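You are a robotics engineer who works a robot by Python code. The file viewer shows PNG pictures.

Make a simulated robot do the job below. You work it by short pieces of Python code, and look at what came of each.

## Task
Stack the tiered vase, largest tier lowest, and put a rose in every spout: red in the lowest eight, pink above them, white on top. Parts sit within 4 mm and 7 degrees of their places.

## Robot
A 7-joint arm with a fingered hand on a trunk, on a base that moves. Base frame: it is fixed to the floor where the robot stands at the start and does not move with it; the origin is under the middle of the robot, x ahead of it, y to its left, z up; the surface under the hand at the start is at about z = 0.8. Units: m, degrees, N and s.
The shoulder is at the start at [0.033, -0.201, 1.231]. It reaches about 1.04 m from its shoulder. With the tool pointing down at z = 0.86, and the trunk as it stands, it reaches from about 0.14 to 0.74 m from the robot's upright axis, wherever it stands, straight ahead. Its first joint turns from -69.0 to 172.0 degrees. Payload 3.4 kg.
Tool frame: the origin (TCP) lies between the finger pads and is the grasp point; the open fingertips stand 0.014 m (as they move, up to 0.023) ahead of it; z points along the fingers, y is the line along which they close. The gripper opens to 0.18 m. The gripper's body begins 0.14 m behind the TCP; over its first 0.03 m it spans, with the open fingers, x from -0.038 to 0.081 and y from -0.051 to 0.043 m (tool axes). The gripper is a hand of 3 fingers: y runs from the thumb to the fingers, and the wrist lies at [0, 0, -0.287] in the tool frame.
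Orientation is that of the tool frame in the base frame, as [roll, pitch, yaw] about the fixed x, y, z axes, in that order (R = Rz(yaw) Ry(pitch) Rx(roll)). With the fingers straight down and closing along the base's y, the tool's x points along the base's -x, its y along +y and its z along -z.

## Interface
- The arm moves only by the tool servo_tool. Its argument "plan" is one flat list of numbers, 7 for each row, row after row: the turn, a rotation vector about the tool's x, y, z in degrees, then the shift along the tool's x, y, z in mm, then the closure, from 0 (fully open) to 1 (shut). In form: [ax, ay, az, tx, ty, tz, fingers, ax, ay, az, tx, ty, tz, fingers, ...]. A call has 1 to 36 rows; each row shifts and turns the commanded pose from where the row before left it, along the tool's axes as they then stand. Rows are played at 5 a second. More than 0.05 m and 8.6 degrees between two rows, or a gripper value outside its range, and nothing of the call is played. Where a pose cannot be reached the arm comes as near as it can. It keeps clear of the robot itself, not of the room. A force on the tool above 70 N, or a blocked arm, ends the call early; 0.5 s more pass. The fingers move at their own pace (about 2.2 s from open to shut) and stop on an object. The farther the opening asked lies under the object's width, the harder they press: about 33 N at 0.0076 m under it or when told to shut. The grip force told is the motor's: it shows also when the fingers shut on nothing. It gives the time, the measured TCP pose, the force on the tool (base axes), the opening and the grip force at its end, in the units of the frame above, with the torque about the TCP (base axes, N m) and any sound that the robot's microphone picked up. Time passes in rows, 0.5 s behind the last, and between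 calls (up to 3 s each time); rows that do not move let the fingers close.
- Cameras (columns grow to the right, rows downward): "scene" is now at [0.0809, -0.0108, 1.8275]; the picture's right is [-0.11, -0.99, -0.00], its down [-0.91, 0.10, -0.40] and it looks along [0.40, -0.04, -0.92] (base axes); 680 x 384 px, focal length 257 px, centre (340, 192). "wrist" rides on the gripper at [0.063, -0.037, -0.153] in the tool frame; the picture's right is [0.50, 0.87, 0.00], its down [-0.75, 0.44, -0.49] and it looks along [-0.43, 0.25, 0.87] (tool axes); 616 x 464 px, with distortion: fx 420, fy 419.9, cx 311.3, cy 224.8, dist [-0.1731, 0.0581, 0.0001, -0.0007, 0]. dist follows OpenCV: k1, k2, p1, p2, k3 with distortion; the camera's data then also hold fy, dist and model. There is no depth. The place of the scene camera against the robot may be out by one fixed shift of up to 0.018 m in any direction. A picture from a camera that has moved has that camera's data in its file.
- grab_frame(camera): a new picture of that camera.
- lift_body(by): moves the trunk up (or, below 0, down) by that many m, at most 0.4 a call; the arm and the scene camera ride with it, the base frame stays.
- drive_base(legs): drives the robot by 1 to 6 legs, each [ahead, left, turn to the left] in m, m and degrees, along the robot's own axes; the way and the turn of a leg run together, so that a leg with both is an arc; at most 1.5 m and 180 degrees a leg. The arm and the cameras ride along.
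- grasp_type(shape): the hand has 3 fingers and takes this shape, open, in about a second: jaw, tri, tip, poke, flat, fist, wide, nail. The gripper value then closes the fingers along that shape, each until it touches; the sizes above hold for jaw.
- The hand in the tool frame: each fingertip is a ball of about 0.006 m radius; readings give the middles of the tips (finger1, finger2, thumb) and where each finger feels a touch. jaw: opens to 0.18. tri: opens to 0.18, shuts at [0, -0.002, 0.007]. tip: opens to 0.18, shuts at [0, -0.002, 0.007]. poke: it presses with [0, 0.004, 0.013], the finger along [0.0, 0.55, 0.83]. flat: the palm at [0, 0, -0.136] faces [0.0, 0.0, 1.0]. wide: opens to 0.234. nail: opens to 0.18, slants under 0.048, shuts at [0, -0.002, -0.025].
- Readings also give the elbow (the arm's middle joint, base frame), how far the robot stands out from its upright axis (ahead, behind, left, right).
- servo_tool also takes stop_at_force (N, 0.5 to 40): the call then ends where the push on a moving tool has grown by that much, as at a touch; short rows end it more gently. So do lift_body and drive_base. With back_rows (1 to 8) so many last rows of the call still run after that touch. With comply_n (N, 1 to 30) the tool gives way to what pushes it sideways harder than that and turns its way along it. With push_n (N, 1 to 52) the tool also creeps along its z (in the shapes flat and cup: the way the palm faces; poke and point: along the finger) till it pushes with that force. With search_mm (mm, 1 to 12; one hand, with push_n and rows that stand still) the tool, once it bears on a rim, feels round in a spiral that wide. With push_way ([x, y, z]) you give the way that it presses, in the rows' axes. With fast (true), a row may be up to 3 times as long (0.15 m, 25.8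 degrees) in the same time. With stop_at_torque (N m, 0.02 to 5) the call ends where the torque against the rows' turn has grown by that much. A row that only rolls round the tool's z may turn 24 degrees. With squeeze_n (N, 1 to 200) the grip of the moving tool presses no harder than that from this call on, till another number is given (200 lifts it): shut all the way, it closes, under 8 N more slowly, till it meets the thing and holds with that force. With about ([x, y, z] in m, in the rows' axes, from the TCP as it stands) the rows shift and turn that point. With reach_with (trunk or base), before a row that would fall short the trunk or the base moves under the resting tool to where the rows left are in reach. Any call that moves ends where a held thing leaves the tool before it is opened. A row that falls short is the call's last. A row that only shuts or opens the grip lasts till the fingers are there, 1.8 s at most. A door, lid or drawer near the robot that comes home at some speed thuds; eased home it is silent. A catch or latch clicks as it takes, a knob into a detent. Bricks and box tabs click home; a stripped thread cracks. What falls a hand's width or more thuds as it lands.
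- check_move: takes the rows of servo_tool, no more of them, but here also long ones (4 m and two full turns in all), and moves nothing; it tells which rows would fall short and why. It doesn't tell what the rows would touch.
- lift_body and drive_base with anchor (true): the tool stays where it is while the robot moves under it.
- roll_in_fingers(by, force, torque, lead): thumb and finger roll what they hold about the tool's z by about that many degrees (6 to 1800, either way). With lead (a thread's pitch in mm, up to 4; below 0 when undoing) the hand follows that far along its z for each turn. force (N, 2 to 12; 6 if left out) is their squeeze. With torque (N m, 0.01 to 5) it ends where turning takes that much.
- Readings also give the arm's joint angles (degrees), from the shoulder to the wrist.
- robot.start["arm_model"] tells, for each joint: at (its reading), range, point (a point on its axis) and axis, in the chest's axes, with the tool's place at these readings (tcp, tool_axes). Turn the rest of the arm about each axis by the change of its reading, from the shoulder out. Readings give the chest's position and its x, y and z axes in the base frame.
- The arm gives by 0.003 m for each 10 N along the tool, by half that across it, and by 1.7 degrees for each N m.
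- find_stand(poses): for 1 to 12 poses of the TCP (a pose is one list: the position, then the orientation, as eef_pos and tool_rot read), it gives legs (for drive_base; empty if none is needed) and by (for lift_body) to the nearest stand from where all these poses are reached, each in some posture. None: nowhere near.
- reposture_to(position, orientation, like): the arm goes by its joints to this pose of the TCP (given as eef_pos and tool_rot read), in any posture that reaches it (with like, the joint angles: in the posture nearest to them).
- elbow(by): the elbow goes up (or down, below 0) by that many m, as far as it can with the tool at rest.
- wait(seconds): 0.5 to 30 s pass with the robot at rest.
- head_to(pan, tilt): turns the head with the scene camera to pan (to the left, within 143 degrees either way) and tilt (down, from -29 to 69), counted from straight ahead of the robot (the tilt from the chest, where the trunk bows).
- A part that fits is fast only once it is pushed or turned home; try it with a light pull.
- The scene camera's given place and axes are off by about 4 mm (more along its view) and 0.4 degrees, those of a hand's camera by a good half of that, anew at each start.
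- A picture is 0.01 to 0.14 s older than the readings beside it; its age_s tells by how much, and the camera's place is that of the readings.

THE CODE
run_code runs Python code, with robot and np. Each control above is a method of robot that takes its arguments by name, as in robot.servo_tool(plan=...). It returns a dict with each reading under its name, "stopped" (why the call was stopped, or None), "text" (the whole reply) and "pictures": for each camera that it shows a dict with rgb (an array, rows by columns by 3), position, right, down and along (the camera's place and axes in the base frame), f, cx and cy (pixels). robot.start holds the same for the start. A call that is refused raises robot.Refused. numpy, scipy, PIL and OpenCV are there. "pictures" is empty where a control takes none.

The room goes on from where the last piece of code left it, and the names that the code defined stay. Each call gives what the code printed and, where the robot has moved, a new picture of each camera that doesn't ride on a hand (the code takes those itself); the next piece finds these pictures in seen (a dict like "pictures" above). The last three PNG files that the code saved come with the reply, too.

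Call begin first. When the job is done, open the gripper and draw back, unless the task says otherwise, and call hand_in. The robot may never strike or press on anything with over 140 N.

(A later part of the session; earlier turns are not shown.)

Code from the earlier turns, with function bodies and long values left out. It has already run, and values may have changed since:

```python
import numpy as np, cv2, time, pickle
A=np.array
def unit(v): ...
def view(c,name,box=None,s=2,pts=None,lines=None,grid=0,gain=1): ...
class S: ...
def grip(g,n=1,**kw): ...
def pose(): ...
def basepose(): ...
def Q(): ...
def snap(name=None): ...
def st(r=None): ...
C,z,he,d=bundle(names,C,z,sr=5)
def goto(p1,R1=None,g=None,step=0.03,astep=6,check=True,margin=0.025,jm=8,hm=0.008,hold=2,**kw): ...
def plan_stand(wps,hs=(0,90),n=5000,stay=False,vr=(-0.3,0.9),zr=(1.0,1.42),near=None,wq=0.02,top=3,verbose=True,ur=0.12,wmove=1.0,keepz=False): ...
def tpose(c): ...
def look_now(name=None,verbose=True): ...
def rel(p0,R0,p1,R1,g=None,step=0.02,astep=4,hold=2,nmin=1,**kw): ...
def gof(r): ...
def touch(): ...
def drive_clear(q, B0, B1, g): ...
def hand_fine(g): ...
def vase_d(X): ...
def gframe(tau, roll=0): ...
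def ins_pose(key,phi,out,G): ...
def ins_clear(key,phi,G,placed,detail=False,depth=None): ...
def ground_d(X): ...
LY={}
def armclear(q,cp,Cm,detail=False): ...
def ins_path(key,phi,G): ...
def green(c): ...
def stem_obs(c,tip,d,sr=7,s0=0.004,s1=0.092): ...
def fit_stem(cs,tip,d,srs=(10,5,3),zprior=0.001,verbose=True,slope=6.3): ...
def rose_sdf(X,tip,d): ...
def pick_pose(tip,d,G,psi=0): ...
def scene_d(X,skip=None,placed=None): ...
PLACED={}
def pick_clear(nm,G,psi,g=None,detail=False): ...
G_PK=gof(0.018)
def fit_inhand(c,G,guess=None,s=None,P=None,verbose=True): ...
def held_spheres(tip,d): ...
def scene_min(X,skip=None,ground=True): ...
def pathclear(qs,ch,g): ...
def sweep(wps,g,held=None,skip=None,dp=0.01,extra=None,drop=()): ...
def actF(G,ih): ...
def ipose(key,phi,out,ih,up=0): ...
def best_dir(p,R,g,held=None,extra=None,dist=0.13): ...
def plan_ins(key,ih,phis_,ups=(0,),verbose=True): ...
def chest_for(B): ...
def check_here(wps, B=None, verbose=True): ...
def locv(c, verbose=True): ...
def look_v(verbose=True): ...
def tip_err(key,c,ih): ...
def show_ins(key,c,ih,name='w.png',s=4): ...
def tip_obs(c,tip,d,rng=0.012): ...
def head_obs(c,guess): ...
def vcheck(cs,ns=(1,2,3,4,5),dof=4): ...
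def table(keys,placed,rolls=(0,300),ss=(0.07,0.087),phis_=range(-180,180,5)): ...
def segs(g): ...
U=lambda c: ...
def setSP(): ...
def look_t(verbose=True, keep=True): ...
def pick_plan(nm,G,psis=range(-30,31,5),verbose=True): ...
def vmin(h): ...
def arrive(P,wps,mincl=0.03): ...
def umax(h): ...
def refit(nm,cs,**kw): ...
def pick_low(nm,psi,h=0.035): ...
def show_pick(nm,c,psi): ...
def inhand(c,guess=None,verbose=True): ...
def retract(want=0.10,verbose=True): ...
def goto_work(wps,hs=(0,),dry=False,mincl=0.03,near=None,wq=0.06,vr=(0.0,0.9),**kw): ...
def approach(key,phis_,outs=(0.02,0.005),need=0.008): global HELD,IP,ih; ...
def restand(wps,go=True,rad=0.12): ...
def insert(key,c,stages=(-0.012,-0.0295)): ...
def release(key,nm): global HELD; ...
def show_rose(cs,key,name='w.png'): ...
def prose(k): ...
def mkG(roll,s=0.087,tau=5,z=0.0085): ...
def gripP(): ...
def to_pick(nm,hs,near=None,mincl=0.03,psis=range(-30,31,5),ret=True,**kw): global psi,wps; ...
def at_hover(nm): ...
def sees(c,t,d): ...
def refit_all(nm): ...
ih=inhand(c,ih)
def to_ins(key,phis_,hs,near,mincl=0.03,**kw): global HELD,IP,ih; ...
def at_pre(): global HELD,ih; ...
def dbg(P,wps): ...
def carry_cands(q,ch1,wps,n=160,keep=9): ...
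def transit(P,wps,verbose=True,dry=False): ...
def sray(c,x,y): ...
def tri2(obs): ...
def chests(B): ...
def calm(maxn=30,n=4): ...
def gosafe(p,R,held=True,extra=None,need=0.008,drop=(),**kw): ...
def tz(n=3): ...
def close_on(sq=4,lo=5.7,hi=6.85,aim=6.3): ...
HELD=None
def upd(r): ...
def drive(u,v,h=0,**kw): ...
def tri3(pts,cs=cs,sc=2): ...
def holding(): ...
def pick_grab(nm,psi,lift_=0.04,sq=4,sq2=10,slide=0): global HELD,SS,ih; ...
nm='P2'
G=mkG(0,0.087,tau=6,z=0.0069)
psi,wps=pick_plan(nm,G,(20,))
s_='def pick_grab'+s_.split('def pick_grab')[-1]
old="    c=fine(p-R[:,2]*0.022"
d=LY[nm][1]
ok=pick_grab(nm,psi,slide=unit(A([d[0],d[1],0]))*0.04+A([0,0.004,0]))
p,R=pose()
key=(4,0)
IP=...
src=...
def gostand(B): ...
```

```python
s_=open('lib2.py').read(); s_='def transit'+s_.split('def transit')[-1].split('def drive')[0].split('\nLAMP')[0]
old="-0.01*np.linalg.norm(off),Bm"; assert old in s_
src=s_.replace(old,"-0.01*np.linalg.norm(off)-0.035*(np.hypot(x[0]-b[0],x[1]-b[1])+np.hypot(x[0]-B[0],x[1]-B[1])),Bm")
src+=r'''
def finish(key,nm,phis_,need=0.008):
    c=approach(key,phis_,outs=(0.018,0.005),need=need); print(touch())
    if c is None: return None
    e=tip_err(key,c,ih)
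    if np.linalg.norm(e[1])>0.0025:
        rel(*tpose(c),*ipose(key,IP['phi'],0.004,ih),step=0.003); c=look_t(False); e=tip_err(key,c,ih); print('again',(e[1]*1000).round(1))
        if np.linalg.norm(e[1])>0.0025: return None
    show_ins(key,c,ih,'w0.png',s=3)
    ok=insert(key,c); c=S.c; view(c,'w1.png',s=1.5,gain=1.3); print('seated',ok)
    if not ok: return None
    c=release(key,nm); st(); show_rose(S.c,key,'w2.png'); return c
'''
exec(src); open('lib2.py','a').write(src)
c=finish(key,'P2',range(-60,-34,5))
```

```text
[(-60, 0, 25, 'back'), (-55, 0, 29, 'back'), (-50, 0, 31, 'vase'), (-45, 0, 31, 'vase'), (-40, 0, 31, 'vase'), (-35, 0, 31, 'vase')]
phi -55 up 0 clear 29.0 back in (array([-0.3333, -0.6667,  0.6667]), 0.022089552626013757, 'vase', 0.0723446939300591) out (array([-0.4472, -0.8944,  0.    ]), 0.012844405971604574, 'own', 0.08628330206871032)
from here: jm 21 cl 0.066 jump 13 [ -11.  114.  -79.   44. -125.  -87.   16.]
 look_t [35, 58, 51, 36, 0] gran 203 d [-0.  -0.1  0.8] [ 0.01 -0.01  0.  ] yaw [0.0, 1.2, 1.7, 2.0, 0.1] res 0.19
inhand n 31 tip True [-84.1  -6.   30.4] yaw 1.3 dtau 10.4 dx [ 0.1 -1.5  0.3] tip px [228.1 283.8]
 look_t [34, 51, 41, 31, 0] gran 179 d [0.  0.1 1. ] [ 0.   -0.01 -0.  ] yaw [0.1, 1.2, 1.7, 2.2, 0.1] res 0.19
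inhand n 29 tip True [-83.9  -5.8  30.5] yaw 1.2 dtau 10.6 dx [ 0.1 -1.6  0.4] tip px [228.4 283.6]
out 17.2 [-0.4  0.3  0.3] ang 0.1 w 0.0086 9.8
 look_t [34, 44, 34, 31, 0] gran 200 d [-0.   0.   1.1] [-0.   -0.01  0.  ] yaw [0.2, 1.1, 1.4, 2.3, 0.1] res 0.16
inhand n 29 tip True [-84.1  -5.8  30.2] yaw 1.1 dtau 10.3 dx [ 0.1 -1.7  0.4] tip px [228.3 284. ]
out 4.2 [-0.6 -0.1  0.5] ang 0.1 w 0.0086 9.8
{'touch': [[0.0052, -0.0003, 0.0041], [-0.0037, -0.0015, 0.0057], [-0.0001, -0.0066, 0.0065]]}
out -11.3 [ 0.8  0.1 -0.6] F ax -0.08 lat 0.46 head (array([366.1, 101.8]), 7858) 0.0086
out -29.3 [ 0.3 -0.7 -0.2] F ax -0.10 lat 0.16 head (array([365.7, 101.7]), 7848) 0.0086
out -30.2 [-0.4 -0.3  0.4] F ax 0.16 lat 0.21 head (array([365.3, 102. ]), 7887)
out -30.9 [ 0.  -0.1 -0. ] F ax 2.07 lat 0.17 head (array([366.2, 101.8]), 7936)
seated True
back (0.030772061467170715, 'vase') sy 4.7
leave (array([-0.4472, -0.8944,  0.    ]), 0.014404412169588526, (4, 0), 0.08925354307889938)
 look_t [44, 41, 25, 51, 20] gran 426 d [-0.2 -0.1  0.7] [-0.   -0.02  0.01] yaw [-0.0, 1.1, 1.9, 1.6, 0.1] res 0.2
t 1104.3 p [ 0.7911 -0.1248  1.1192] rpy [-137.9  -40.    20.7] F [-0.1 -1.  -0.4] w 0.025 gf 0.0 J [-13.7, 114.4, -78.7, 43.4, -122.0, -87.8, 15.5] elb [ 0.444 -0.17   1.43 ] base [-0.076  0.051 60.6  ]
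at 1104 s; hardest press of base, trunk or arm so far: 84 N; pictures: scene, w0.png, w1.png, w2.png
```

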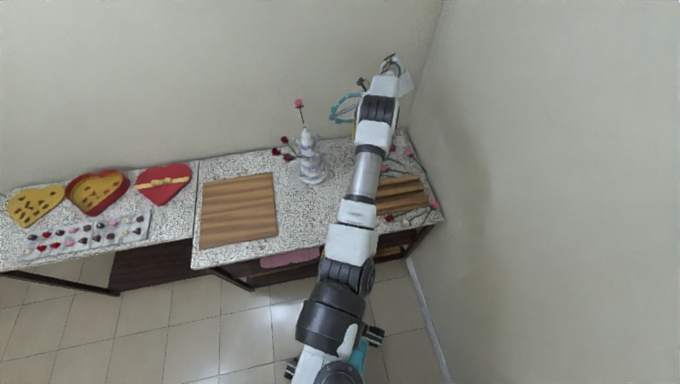

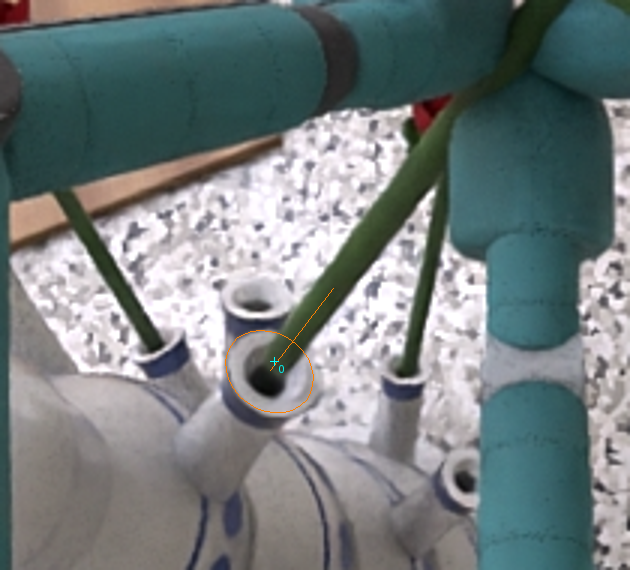

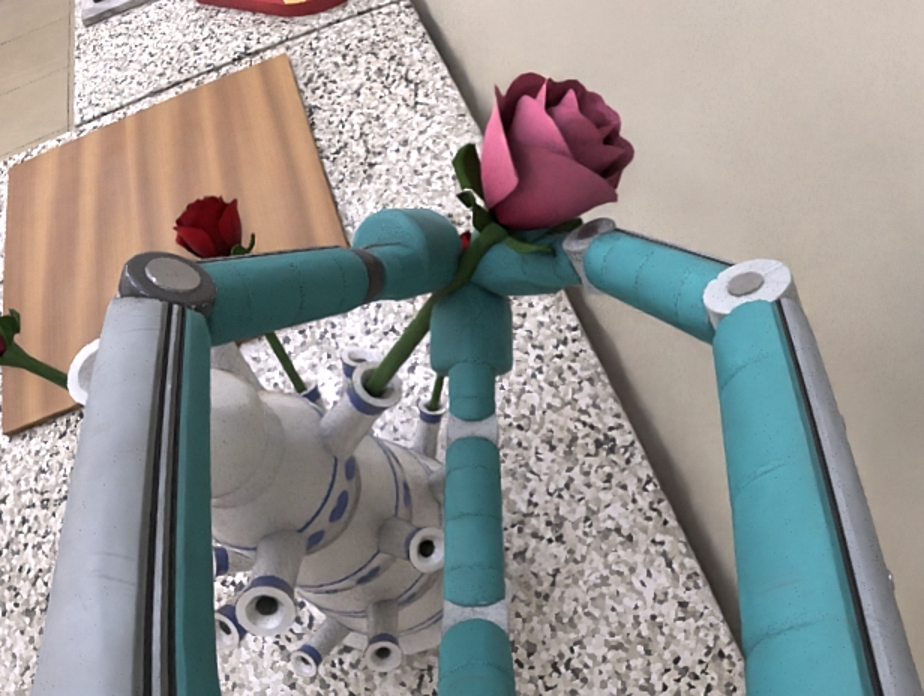

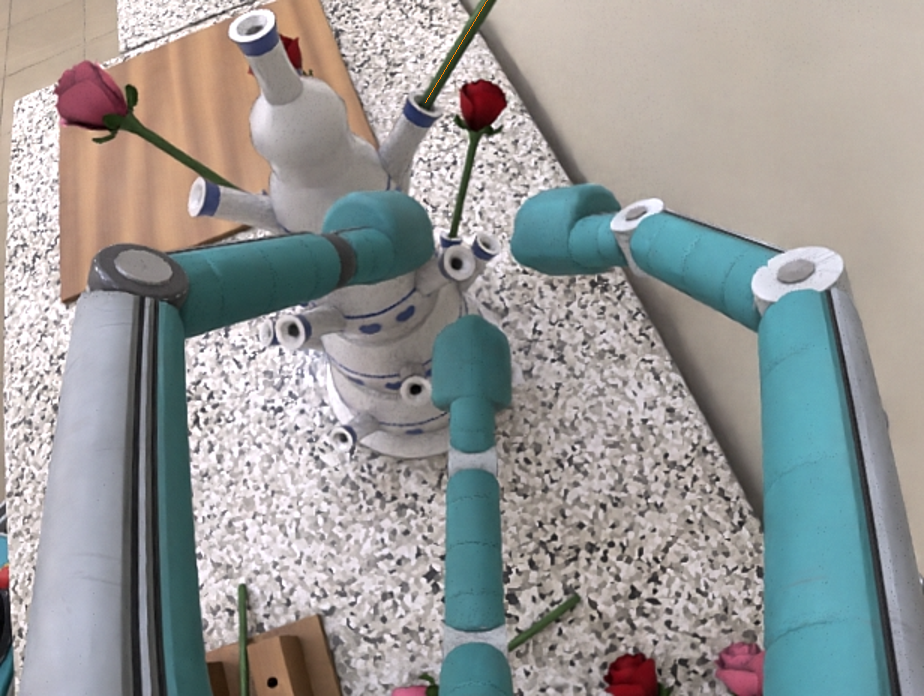

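```python
SURV=['r0','r1','r2','r3','a2','a3','a4','d0','d1','d2','d3','d4','p1a','p1b','s1','s2','s3']
ZS={}
for n_ in LY:
    if n_=='R1': continue
    cs_=[C[k] for k in SURV if len(stem_obs(C[k],*LY[n_],5))>10 and ((LY[n_][0]-C[k]['position'])@C[k]['along'])>0.1]
    print(n_,end=' '); fs=fit_stem(cs_,*LY[n_],srs=(5,3,2.5),zprior=0.004,slope=6.7)
    if fs is not None:
        print('    moved',(((fs[0]+fs[1]*0.087)-(LY[n_][0]+LY[n_][1]*0.087))*1000).round(1),'grip z',round((fs[0]+fs[1]*0.087)[2]*1000,1)); ZS[n_]=fs
```

```text
Traceback (most recent call last):
  File "code172", line 5, in <module>
    cs_=[C[k] for k in SURV if len(stem_obs(C[k],*LY[n_],5))>10 and ((LY[n_][0]-C[k]['position'])@C[k]['along'])>0.1]
                                   ~~~~~~~~^^^^^^^^^^^^^^^^
  File "code75", line 11, in stem_obs
    if xy.min()<1 or xy[:,0].max()>614 or xy[:,1].max()>462: continue
       ~~~~~~^^
ValueError: zero-size array to reduction operation minimum which has no identity
at 1104 s; hardest press of base, trunk or arm so far: 84 N; pictures: none, as the robot has not moved
```

```python
def views_of(n_,ks=None):
    t,d=LY[n_]; out=[]
    for k in ks or SURV:
        c_=C[k]; v_=unit(t+d*0.05-c_['position'])
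        if v_@c_['along']>0.72 and len(stem_obs(c_,t,d,5))>10: out.append(c_)
    return out
ZS={}
for n_ in LY:
    if n_=='R1': continue
    print(n_,end=' '); fs=fit_stem(views_of(n_),*LY[n_],srs=(5,3,2.5),zprior=0.004,slope=6.7)
    if fs is not None:
        print('    moved',(((fs[0]+fs[1]*0.087)-(LY[n_][0]+LY[n_][1]*0.087))*1000).round(1),'grip z',round((fs[0]+fs[1]*0.087)[2]*1000,1)); ZS[n_]=fs
```

```text
R4 stem n [44, 44, 44, 44, 31, 25] tips [True, True, True, True, True, False] tip [ 833.2 -392.6  802.6] az 98.2 slope 6.8 res 0.12 dia 4.5
    moved [ 0.1 -2.2  0.9] grip z 813.0
R5 stem n [33, 33, 34, 18, 32, 31, 16, 13, 10] tips [True, True, True, False, True, True, False, False, False] tip [ 741.5 -412.9  802.7] az 81.7 slope 6.4 res 0.16 dia 4.7
    moved [-0.9 -7.   0.2] grip z 812.4
R6 stem n [41, 40, 40, 19, 37, 39, 20] tips [False, True, True, False, True, True, True] tip [ 694.7 -466.2  802.2] az 54.0 slope 6.6 res 0.11 dia 4.6
    moved [-1.8 -0.5  0.2] grip z 812.3
R7 stem n [34, 40, 30, 15, 32, 29, 41] tips [False, True, False, True, False, False, True] tip [ 616.9 -424.1  810.6] az 68.8 slope 3.4 res 0.12 dia 4.3
    moved [-0.1  2.6  4. ] grip z 815.8
R8 stem n [44, 44, 43] tips [True, True, True] tip [ 444.4 -424.   804.1] az 101.3 slope 6.7 res 0.09 dia 4.5
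    moved [ 1.  -1.   2.3] grip z 814.3
P3 stem n [44, 44, 44, 44, 44, 44, 39, 44, 12, 44, 34, 44] tips [True, True, True, True, True, True, True, True, False, True, False, True] tip [ 802.6 -201.4  802.7] az -165.8 slope 6.7 res 0.11 dia 4.5
    moved [3.4 1.5 0.6] grip z 812.8
P4 stem n [35, 44, 44, 24, 44, 44, 44] tips [False, True, True, False, True, True, True] tip [ 644.3 -472.7  802.9] az 71.3 slope 6.6 res 0.12 dia 4.5
    moved [-1.3 -3.1  0.6] grip z 812.9
P5 stem n [44, 44, 29, 31, 36, 25] tips [True, True, False, True, True, True] tip [ 877.2 -415.1  802.5] az 87.2 slope 6.8 res 0.09 dia 4.5
    moved [-1.8 -1.7  0.8] grip z 812.8
P6 stem n [44, 31, 24, 26, 24, 13] tips [True, True, False, True, True, False] tip [ 922.9 -469.8  803.2] az 161.7 slope 6.4 res 0.12 dia 4.3
    moved [3.3 1.2 0.4] grip z 812.9
P7 stem n [44, 44, 44, 44] tips [True, True, True, True] tip [ 636.8 -562.3  797.9] az 24.9 slope 8.3 res 0.10 dia 4.7
    moved [-4.1 -1.7 -1.7] grip z 810.5
P8 stem n [44, 40] tips [True, True] tip [ 348.4 -439.8  767.9] az -48.6 slope 6.5 res 0.08 dia 5.3
    moved [ -5.6 -14.2 -33.6] grip z 777.7
W stem n [44, 22, 32] tips [True, True, True] tip [ 428.3 -482.1  803.7] az 110.9 slope 6.8 res 0.12 dia 4.4
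    moved [ 2.3 -1.4  1.5] grip z 814.0
at 1104 s; hardest press of base, trunk or arm so far: 84 N; pictures: none, as the robot has not moved
```

```python
for n_ in ZS:
    if n_!='P8': LY[n_]=ZS[n_]
src=r'''
def zp(nm):
    t,d=LY[nm]; return dict(zprior=0.0002,slope=float(np.degrees(np.arcsin(d[2]))),tipz=float(t[2]))
def pick_low(nm,psi,h=0.035):
    p,R=pick_pose(*LY[nm],G,psi); c,k=sweep([pose(),(p-R[:,2]*h,R)],G_PK,skip=nm,drop=('table',))
    if c<0.005: print('NOT MOVED',c,k); return None
    r=goto(p-R[:,2]*h,R,G_PK,step=0.012,astep=3,hm=-0.02,margin=0.012)
    if r is None or r['stopped']: return None
    calm(n=3); c=look_now('l'); return c if refit(nm,[c],srs=(8,5,3),**zp(nm)) else None
def at_hover(nm):
    grip(G_PK,1); b=basepose(); upd(robot.head_to(pan=float(np.clip(np.degrees(np.arctan2(-0.1-b[1],0.7-b[0]))-b[2],-140,140)),tilt=60))
    c=look_now('h')
    if not refit(nm,[c],**zp(nm)): show_pick(nm,c,psi); return None
    c=pick_low(nm,psi)
    if c is None: show_pick(nm,S.c,psi); return None
    print({k:round(v*1000,1) for k,v in pick_clear(nm,G,psi,detail=True).items() if v<0.015}); show_pick(nm,c,psi); return c
'''
exec(src); open('lib2.py','a').write(src)
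nm='R4'; G=mkG(0,0.087,tau=5,z=0.0069); c=to_pick(nm,(60,),vr=(-0.1,0.5),near=A([10,105,-95,55,-10,50,130.]),wq=0.02)
```

```text
R4 psi 0 clear 16.9 R5 table 11.9 hover sweep (0.038579042904860895, 'R5')
retract [-0.1   0.    0.07] [0.083 0.121 0.1  ]
B [ 0.025  0.079 60.     1.305] q [ 10. 110. -98.  54.  -1.  56. 139.] [  12.   96. -104.   46.    6.   51.  137.] jm 33 cl 0.070
transit via [-0.13  0.08 60.6 ] [-0.07  0.02  0.06  0.  ] [ 12. 127. -98.  80.  -6.  48. 141.] clearance 0.092  drive 0.119
from here: jm 20 cl 0.070 jump 8 [   9.   96. -102.   46.    6.   51.  136.]
t 1126.7 p [ 0.8236 -0.3106  0.9431] rpy [179.9  -2.   98.2] F [ 0.5 -0.8  0.6] w 0.025 gf 0.2 J [9.3, 111.1, -99.7, 55.9, 2.4, 55.8, 137.2] elb [ 0.517 -0.201  1.415] base [ 0.022  0.079 60.   ] 
loc n 144 d [-0.5  1.3 -0.1] [-0.05 -0.09  0.06] res px 0.08
stem n [24] tips [False] tip [ 833.2 -392.6  802.6] az 98.2 slope 6.8 res 0.06 dia 4.8
R4 shift 0.0 mm, 0.0 deg
loc n 91 d [-0.4  1.2  0. ] [0.01 0.   0.01] res px 0.12
stem n [44] tips [True] tip [ 833.1 -392.8  802.6] az 98.1 slope 6.8 res 0.11 dia 4.8
R4 shift 0.2 mm, 0.0 deg
{'table': 11.9, 'head': 2.1}
at 1131 s; hardest press of base, trunk or arm so far: 84 N; pictures: scene, w.png
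```

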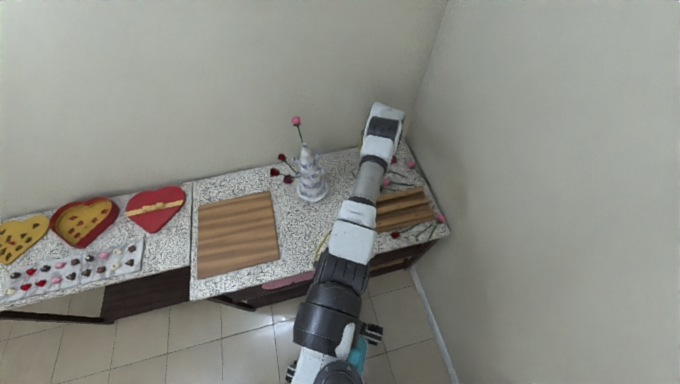

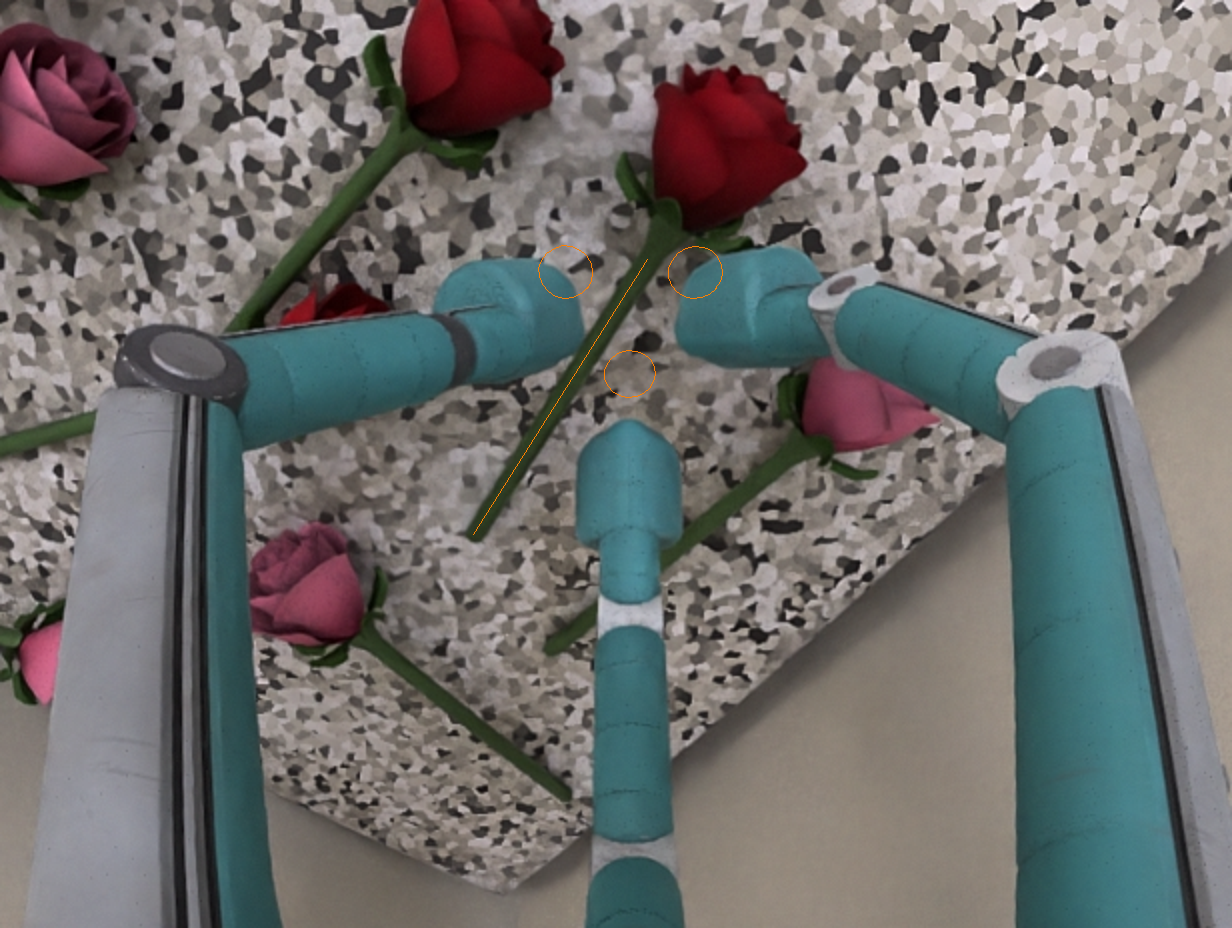

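```python
ok=pick_grab(nm,psi); print(ok); st(); view(S.pk,'w.png',s=1.5,gain=1.3)
if ok:
    p,R=pose(); r=gosafe(p+A([-0.02,0,0.09]),R,need=0.002); print(touch())
    key=(2,0); IP=plan_ins(key,ih,range(-80,-49,5))
```

```text
at stem [-0.1 -0.6  0.9] [0.26 0.13 0.08] [ 823.6 -307.7  820.8]
at stem [-0.3  0.4 -0.1] [0.25 0.08 0.08] [ 823.4 -306.7  819.8]
 pinch z 6.5 contacts 3.0 w 0.0106 gf 4.4
 firm: z 6.2 contacts 3.0 w 0.0099 gf 9.5
s 0.0875
inhand n 31 tip True [-87.5  -3.    7.2] yaw -0.6 dtau -4.8 dx [-0.  -1.4  0.3] tip px [223.6 318.4]
(array([363. ,  89.3]), 6357) w 0.01 {'touch': [[0.0018, 0.0017, 0.0066], [-0.0022, 0.0014, 0.0066], [0.0002, -0.0053, 0.0073]]}
True
t 1143.9 p [ 0.8229 -0.3077  0.8584] rpy [-179.9   -2.1   98.1] F [0.1 0.5 0.7] w 0.01 gf 10.1 J [8.6, 101.8, -101.9, 51.5, 6.8, 51.4, 135.5] elb [ 0.536 -0.201  1.353] base [ 0.022  0.079 60.   ] 
{'touch': [[0.0021, 0.002, 0.0066], [-0.0029, 0.0022, 0.0065], [-0.0004, -0.0055, 0.0065]]}
[(-80, 0, 6, 'back'), (-75, 0, 10, 'back'), (-70, 0, 14, 'vase'), (-65, 0, 14, 'vase'), (-60, 0, 14, 'vase'), (-55, 0, 7, 'vase'), (-50, 0, 0, 'vase')]
phi -65 up 0 clear 14.3 vase in (array([-0.4472, -0.8944,  0.    ]), 0.015912188708782197, 'vase', 0.04397028174996376) out (array([ 0.    , -0.8944,  0.4472]), 0.01776598972260952, 'vase', 0.05720217737215622)
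at 1146 s; hardest press of base, trunk or arm so far: 84 N; pictures: scene, w.png
```

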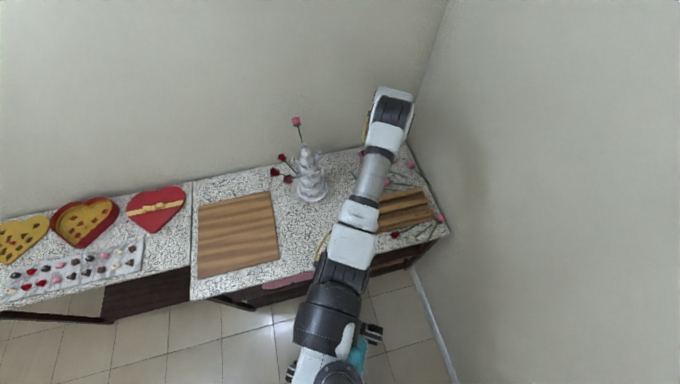

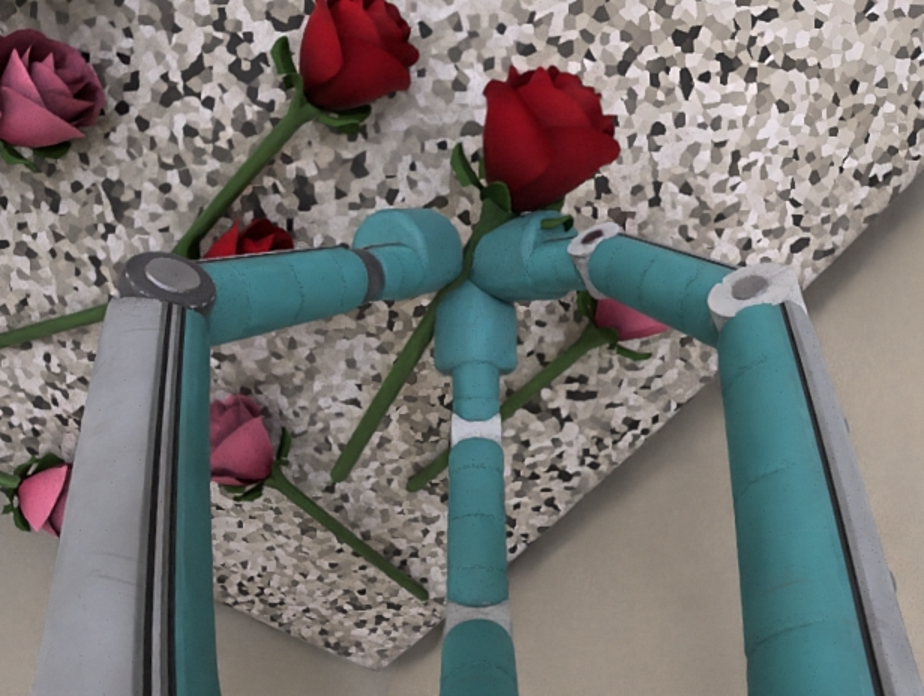

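```python
print(S.r['fingertips'])
c=to_ins(key,(-65,),(60,),A([25,105,-106,59,-114,-80,-7.]),mincl=0.03,vr=(0.0,0.3))
```

```text
[[0.0049, 0.0034, 0.0066], [-0.0046, 0.004, 0.0053], [-0.0001, -0.0104, 0.0059]]
phi -65 clear 14.3 [-0.45 -0.89  0.  ] [ 0.   -0.89  0.45]
retract [-0.1  0.   0. ] [0.091 0.085 0.002]
B [ 0.025  0.002 60.     1.306] q [   6.  104.  -86.   59. -116.  -80.   -6.] [   4.  104.  -86.   53. -115.  -84.   -1.] jm 31 cl 0.050
transit via [-0.1   0.08 60.  ] [-0.23 -0.02  0.08 -0.  ] [   6.  127. -107.  105. -112.  -90.  -34.] clearance 0.076  drive 0.084
refused it found no way there; nothing moved [  14.  135. -106.  103. -101.  -55.  -10.]
refused it found no way there; nothing moved [  17.  125. -113.   81. -101.  -54.    1.]
from here: jm 20 cl 0.050 jump 7 [   4.  104.  -87.   53. -114.  -84.   -1.]
t 1175.3 p [ 0.841  -0.1138  1.0155] rpy [-114.8  -49.4    0.6] F [-0.2  0.4 -0.2] w 0.0048 gf 5.0 J [6.9, 104.7, -88.4, 59.5, -114.2, -80.9, -6.2] elb [ 0.537 -0.267  1.371] base [ 0.025  0.005 60.4  ] 
 look_t [40, 43, 62, 60, 0] gran 173 d [-0.1  0.3  1.1] [-0.12 -0.02 -0.  ] yaw [-0.0, 1.2, 1.7, 2.3, 0.1] res 0.2
inhand n 31 tip True [-87.4  -5.8   9.3] yaw 1.3 dtau -5.7 dx [ 0.  -1.4  0.3] tip px [219.3 313.5]
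(array([364. ,  89.5]), 5761) 0.0048 4.7 {'touch': [None, None, [0.0003, -0.004, 0.0092]]}
at 1176 s; hardest press of base, trunk or arm so far: 84 N; pictures: scene, w.png
```

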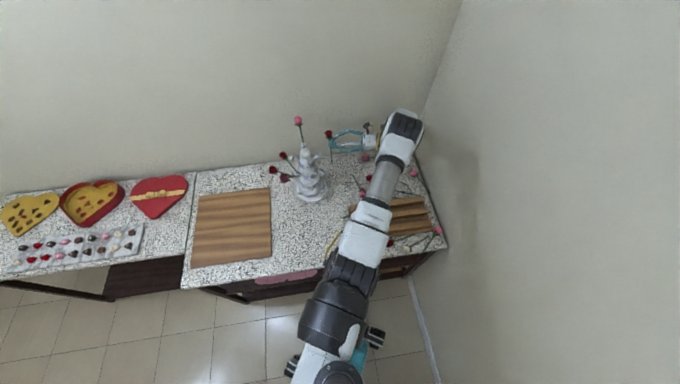

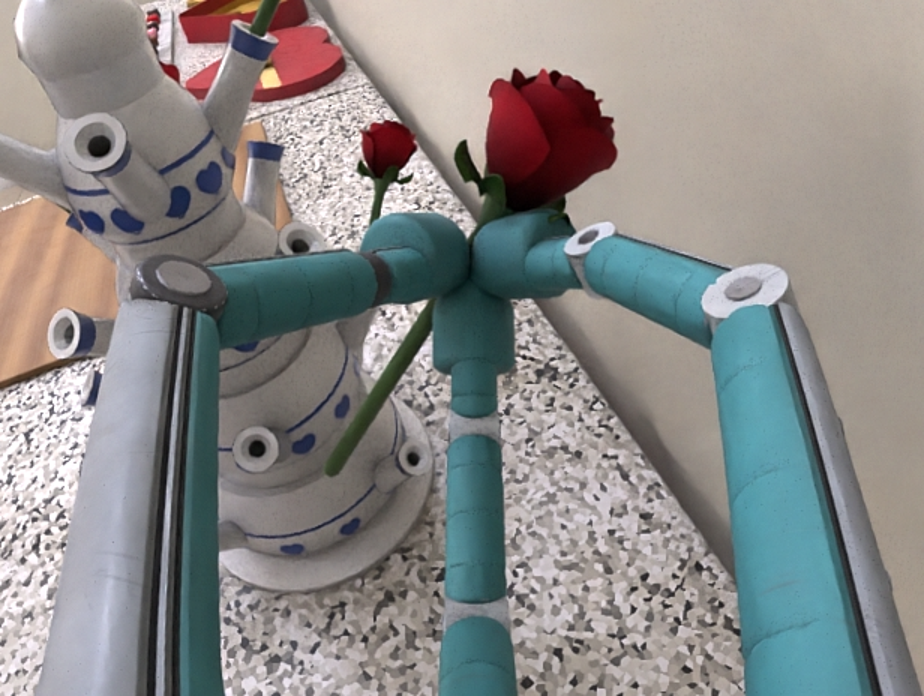

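```python
c=finish(key,'R4',(-70,-65,-60))
```

```text
[(-70, 0, 11, 'vase'), (-65, 0, 12, 'vase'), (-60, 0, 13, 'vase')]
phi -60 up 0 clear 12.8 vase in (array([-0.4472, -0.8944,  0.    ]), 0.01584491927921772, 'vase', 0.0438672402203083) out (array([ 0.    , -0.7071,  0.7071]), 0.017767606498599053, 'vase', 0.06627284204630463)
from here: jm 33 cl 0.068 jump 6 [   5.  114.  -86.   67. -113.  -75.   -6.]
 look_t [30, 38, 7, 34, 0] gran 91 d [-0.2  0.   0.4] [-0.   -0.01  0.01] yaw [-0.1, 0.7, 4.3, 1.0, 0.1] res 0.24
inhand n 31 tip True [-87.4  -5.6   9.3] yaw 1.0 dtau -5.5 dx [-0.  -1.7  0.3] tip px [219.7 313.6]
 look_t [17, 24, 13, 22, 0] gran 97 d [-0.   0.2  0.1] [-0.01 -0.02 -0.  ] yaw [-0.2, 1.0, 5.1, 1.0, 0.1] res 0.18
inhand n 31 tip True [-87.4  -6.8   9.8] yaw 1.6 dtau -5.0 dx [ 0.  -2.   0.3] tip px [217.8 312.1]
out 18.8 [-0.2  0.5  0.1] ang 0.9 w 0.0044 10.2
 look_t [17, 36, 7, 26, 0] gran 93 d [-0.1  0.   0.3] [-0. -0.  0.] yaw [-0.1, 0.7, 3.4, 1.0, 0.1] res 0.25
inhand n 31 tip True [-87.4  -4.8   8.7] yaw 0.4 dtau -5.8 dx [-0.  -1.8  0.3] tip px [221. 315.]
out 4.9 [ 0.6 -2.2 -0.5] ang 1.5 w 0.0045 10.2
{'touch': [None, None, [-0.0002, -0.0037, 0.0095]]}
out -11.4 [ 0.  -1.1 -0. ] F ax -0.23 lat 0.60 head (array([362. ,  87.9]), 5515) 0.0046
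out -29.4 [-0.1  0.8  0.1] F ax 1.50 lat 0.26 head (array([361.6,  87.1]), 5454) 0.0046
seated True
back (0.014558783262968063, 'vase') sy 4.8
leave (array([ 0.    , -0.7071,  0.7071]), 0.020259408475756645, 'vase', 0.06338065657576936)
 look_t [43, 53, 27, 33, 12] gran 167 d [-0.1 -0.1  0.5] [ 0.01 -0.    0.  ] yaw [-0.1, 1.3, 1.8, 0.9, 0.1] res 0.18
t 1199.2 p [ 0.8577 -0.1142  1.0691] rpy [-119.   -50.6    0. ] F [ 0.6 -0.6 -0.1] w 0.0261 gf 0.1 J [4.1, 113.5, -85.4, 67.0, -112.0, -76.0, -5.8] elb [ 0.527 -0.26   1.432] base [ 0.025  0.005 60.4  ]
at 1199 s; hardest press of base, trunk or arm so far: 84 N; pictures: scene, w0.png, w1.png, w2.png
```

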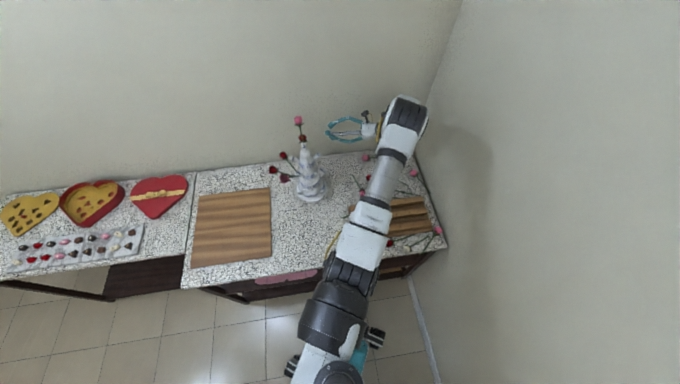

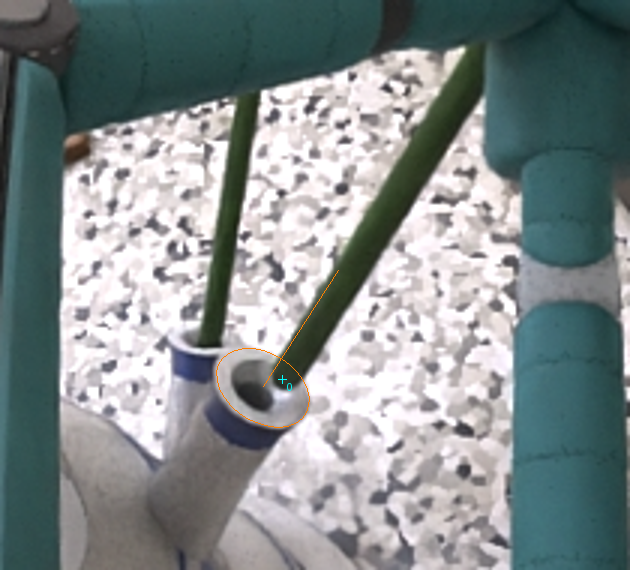

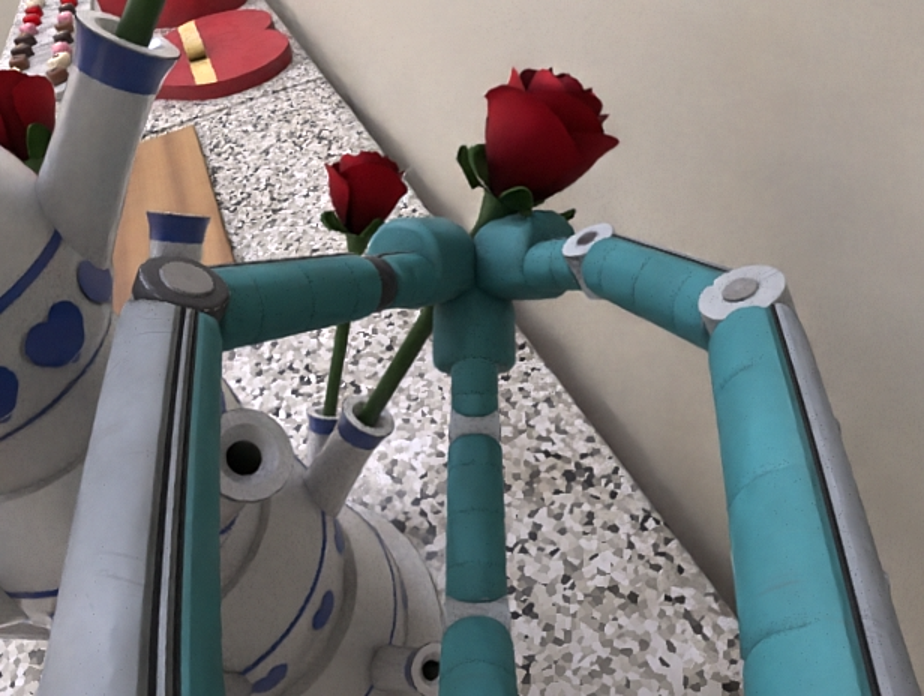

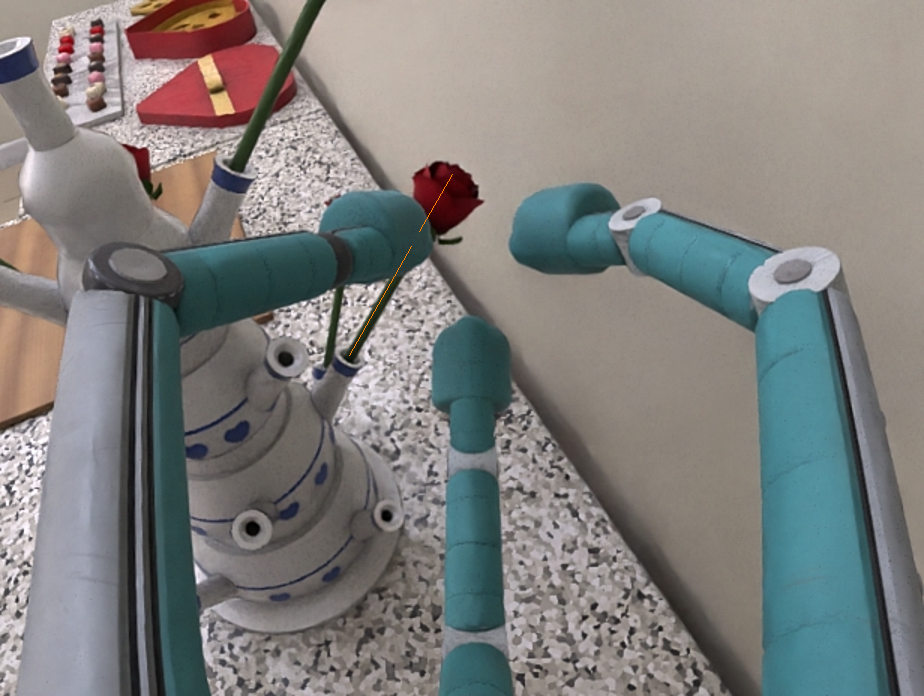

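```python
REM=[((3,45),range(80,111,5)),((4,90),list(range(-25,6,10))+list(range(75,101,5))),((1,315),range(-90,-49,5)),((3,315),range(-115,-49,10)),((2,270),range(-110,-54,10)),((1,225),range(-100,-54,10)),((4,270),range(-125,-9,15)),((3,225),range(-130,-69,10)),((5,0),range(-90,91,30)),((2,180),list(range(-115,-94,10))+list(range(80,106,5))),((1,135),range(80,101,5)),((4,180),list(range(-120,-104,10))+list(range(75,106,5)))]
pl=list(PLACED)
for k,phs in REM:
    out=[]
    for tau in (0,10,17):
        Gx=mkG(0,0.085,tau=tau,z=0.005); v=[ins_clear(k,ph,Gx,pl) for ph in phs]; i=int(np.argmax(v)); out.append('tau %d: %d mm at %d (%d ok)'%(tau,v[i]*1000,list(phs)[i],sum(x>0.009 for x in v)))
    print(k,out); pl.append(k)
for tau in (5,10,12): print(tau,{k:round(v*1000,1) for k,v in pick_clear('P3',mkG(0,0.085,tau=tau,z=0.006),0,detail=True).items() if v<0.02})
```

```text
(3, 45) ['tau 0: 8 mm at 95 (0 ok)', 'tau 10: 17 mm at 90 (4 ok)', 'tau 17: 20 mm at 90 (4 ok)']
(4, 90) ['tau 0: 23 mm at -15 (3 ok)', 'tau 10: 27 mm at -15 (7 ok)', 'tau 17: 29 mm at -15 (8 ok)']
(1, 315) ['tau 0: 15 mm at -90 (7 ok)', 'tau 10: 24 mm at -90 (8 ok)', 'tau 17: 29 mm at -75 (8 ok)']
(3, 315) ['tau 0: 23 mm at -115 (6 ok)', 'tau 10: 27 mm at -115 (7 ok)', 'tau 17: 29 mm at -115 (7 ok)']
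(2, 270) ['tau 0: 23 mm at -110 (6 ok)', 'tau 10: 27 mm at -110 (6 ok)', 'tau 17: 29 mm at -110 (6 ok)']
(1, 225) ['tau 0: 15 mm at -90 (4 ok)', 'tau 10: 27 mm at -100 (5 ok)', 'tau 17: 29 mm at -90 (5 ok)']
(4, 270) ['tau 0: 23 mm at -125 (8 ok)', 'tau 10: 27 mm at -110 (8 ok)', 'tau 17: 29 mm at -110 (8 ok)']
(3, 225) ['tau 0: 23 mm at -120 (6 ok)', 'tau 10: 27 mm at -120 (7 ok)', 'tau 17: 29 mm at -120 (7 ok)']
(5, 0) ['tau 0: 23 mm at -30 (4 ok)', 'tau 10: 26 mm at 0 (7 ok)', 'tau 17: 28 mm at -30 (7 ok)']
(2, 180) ['tau 0: 18 mm at -105 (2 ok)', 'tau 10: 24 mm at -115 (5 ok)', 'tau 17: 23 mm at -115 (5 ok)']
(1, 135) ['tau 0: 19 mm at 90 (3 ok)', 'tau 10: 27 mm at 95 (4 ok)', 'tau 17: 29 mm at 100 (5 ok)']
(4, 180) ['tau 0: 9 mm at 95 (1 ok)', 'tau 10: 17 mm at 90 (5 ok)', 'tau 17: 25 mm at -120 (7 ok)']
5 {'table': 10.6, 'R5': 19.9, 'head': 3.2}
10 {'table': 10.2, 'head': 2.1}
12 {'table': 9.6, 'head': 1.8}
at 1199 s; hardest press of base, trunk or arm so far: 84 N; pictures: none, as the robot has not moved
```

```python
s_=open('lib2.py').read(); s_='def pick_grab'+s_.split('def pick_grab')[-1].split('\ndef ')[0]
src=s_.replace("lo=5.9,hi=7.0,aim=6.5","lo=4.6,hi=6.2,aim=5.6")+r'''
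def close_on(sq=4,lo=5.7,hi=6.85,aim=6.3):
    for i in range(4):
        grip(gof(0.0128),2,squeeze_n=sq); grip(1.0,4,squeeze_n=sq); z,n=tz(); print(' pinch z %.1f contacts %.1f'%(z,n),'w',S.r['gripper_width'],'gf',S.r['gripper_force'],touch())
        if not n: return False
        if lo<=z<=hi or i==3: return True
        grip(gof(0.0145),2); p,R=pose(); dz=np.clip((z-aim)*1.2,-1.5,1.5)*1e-3
        rel(p,R,p+R[:,2]*dz,R,step=0.001,stop_at_force=2.5)
        c=look_now(verbose=False); print('  moved to',(tpose(c)[0]*1000).round(1))
'''
exec(src); open('lib2.py','a').write(src)
GT=mkG(0,0.085,tau=12,z=0.006)
nm='P3'; G=GT; c=to_pick(nm,(60,),vr=(-0.1,0.5),near=A([25,105,-100,55,-30,55,50.]),wq=0.02)
```

```text
P3 psi 0 clear 21.4 R5 table 9.6 hover sweep (0.04346393308647207, 'table')
retract [-0.26  0.    0.  ] [0.042 0.104 0.106]
B [-0.095  0.084 60.     1.304] q [ 43. 114. -94.  65. -46.  53.  73.] [  49.  101. -113.   56.  -33.   43.   65.] jm 33 cl 0.096
transit via [-0.1   0.01 60.4 ] [ -0.03  -0.02   0.04 -22.03] [ 38. 121. -92.  72. -44.  51.  94.] clearance 0.096  drive 0.101
from here: jm 26 cl 0.096 jump 7 [  46.  101. -111.   56.  -32.   43.   64.]
t 1224.3 p [ 0.7104 -0.2227  0.9368] rpy [ 179.8    5.5 -165.7] F [0.2 0.8 0.1] w 0.0262 gf 0.1 J [40.7, 114.6, -94.8, 65.9, -42.2, 51.1, 70.7] elb [ 0.365 -0.25   1.405] base [-0.097  0.083 60.3  ] 
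loc n 305 d [0.6 1.  0. ] [ 0.   -0.01  0.03] res px 0.05
stem n [21] tips [False] tip [ 802.6 -201.5  802.7] az -165.8 slope 6.7 res 0.08 dia 4.5
P3 shift 0.1 mm, 0.0 deg
loc n 221 d [-0.4  0.6  1.4] [-0.05 -0.02  0.03] res px 0.07
stem n [44] tips [True] tip [ 803.7 -201.2  802.7] az -165.8 slope 6.7 res 0.13 dia 4.9
P3 shift 1.2 mm, 0.0 deg
{'table': 9.6, 'head': 1.8}
at 1229 s; hardest press of base, trunk or arm so far: 84 N; pictures: scene, w.png
```

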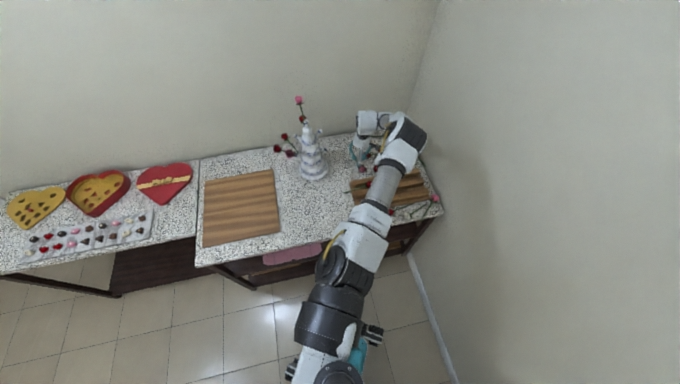

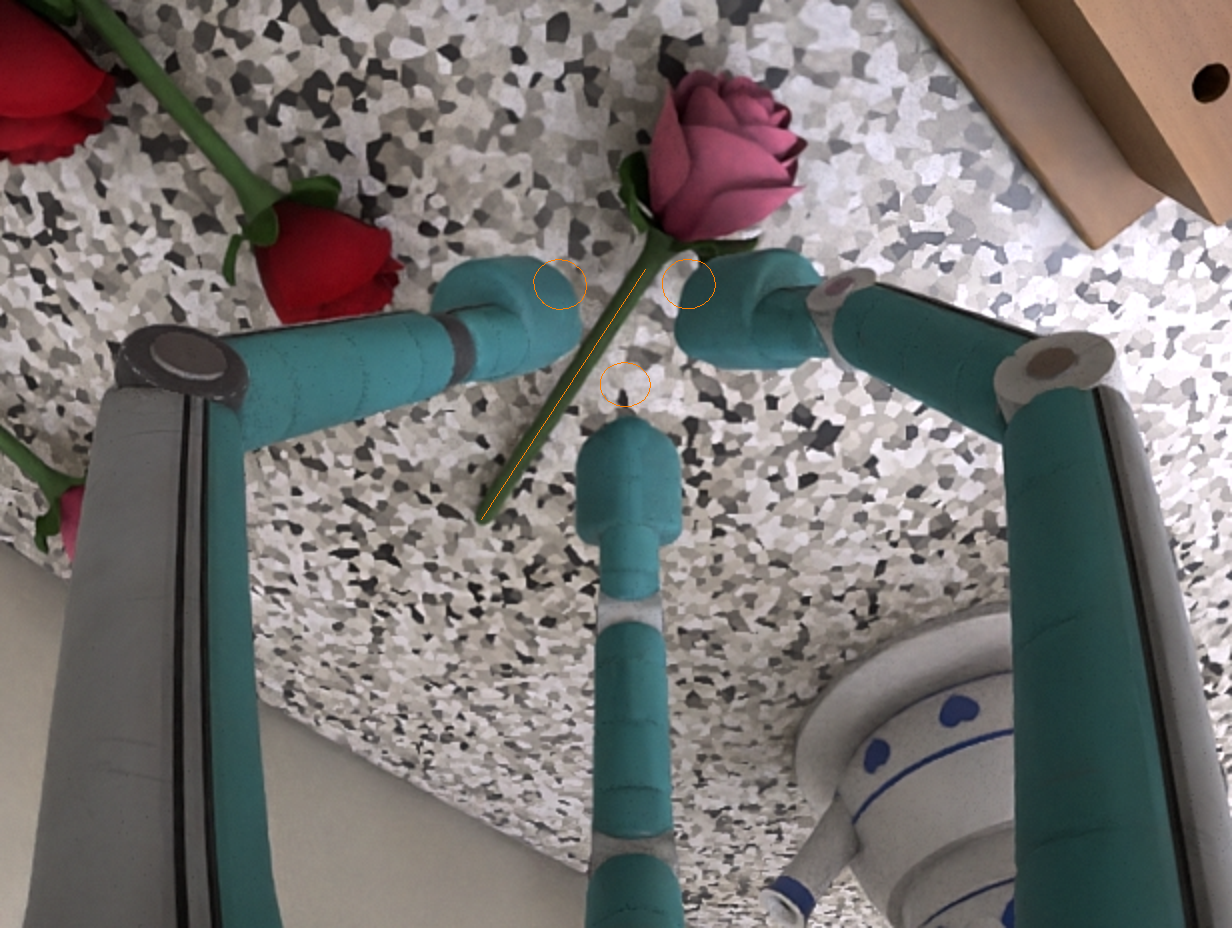

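```python
ok=pick_grab(nm,psi,lift_=0.02); print(ok); st()
if ok:
    for i in range(3):
        upd(robot.wait(seconds=4)); c=snap(); ih=inhand(c,ih); print(touch(),S.r['gripper_width'],S.r['gripper_force'])
    view(c,'w.png',s=1.5,gain=1.3)
```

```text
at stem [-0.5  1.  -0.9] [ 0.03 -0.14 -0.01] [ 720.1 -218.3  817.7]
at stem [0.5 0.7 0.2] [ 0.05 -0.14  0.01] [ 721.1 -218.7  818.7]
 pinch z 5.1 contacts 3.0 w 0.0061 gf 4.7 {'touch': [[0.0046, 0.0019, 0.0044], [-0.0066, 0.0008, 0.0053], [0.0, -0.0054, 0.0045]]}
 firm: z 4.5 contacts 2.0 w 0.0041 gf 6.6
s 0.0845
inhand n 31 tip True [-83.4  -4.9  17.1] yaw 2.2 dtau -3.1 dx [-0.   0.7 -0.2] tip px [226.4 299.3]
(array([380.4,  96.2]), 7748) w 0.0041 {'touch': [None, [-0.0033, 0.0021, 0.0052], [-0.0003, -0.0041, 0.0042]]}
True
t 1241.8 p [ 0.7211 -0.2199  0.8371] rpy [-180.     5.5 -165.8] F [ 0.   0.  -0.3] w 0.0041 gf 6.9 J [44.7, 104.3, -107.6, 58.9, -33.9, 43.4, 65.7] elb [ 0.395 -0.229  1.344] base [-0.097  0.083 60.3  ] 
inhand n 31 tip True [-83.4  -4.9  17.3] yaw 2.2 dtau -3.0 dx [-0.   0.8 -0.2] tip px [226.5 299. ]
{'touch': [None, [-0.0022, 0.0021, 0.0052], [0.0, -0.0041, 0.0039]]} 0.0041 7.7
inhand n 31 tip True [-83.5  -4.9  17.1] yaw 2.2 dtau -3.2 dx [-0.   0.8 -0.2] tip px [226.4 299.3]
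{'touch': [None, [-0.003, 0.0021, 0.0054], [-0.0002, -0.0048, 0.0043]]} 0.0041 7.3
inhand n 31 tip True [-83.5  -4.9  17. ] yaw 2.3 dtau -3.2 dx [-0.   0.8 -0.2] tip px [226.3 299.5]
{'touch': [None, [-0.003, 0.0021, 0.0043], [0.0002, -0.0041, 0.0045]]} 0.0041 7.2
at 1254 s; hardest press of base, trunk or arm so far: 84 N; pictures: scene, w.png
```

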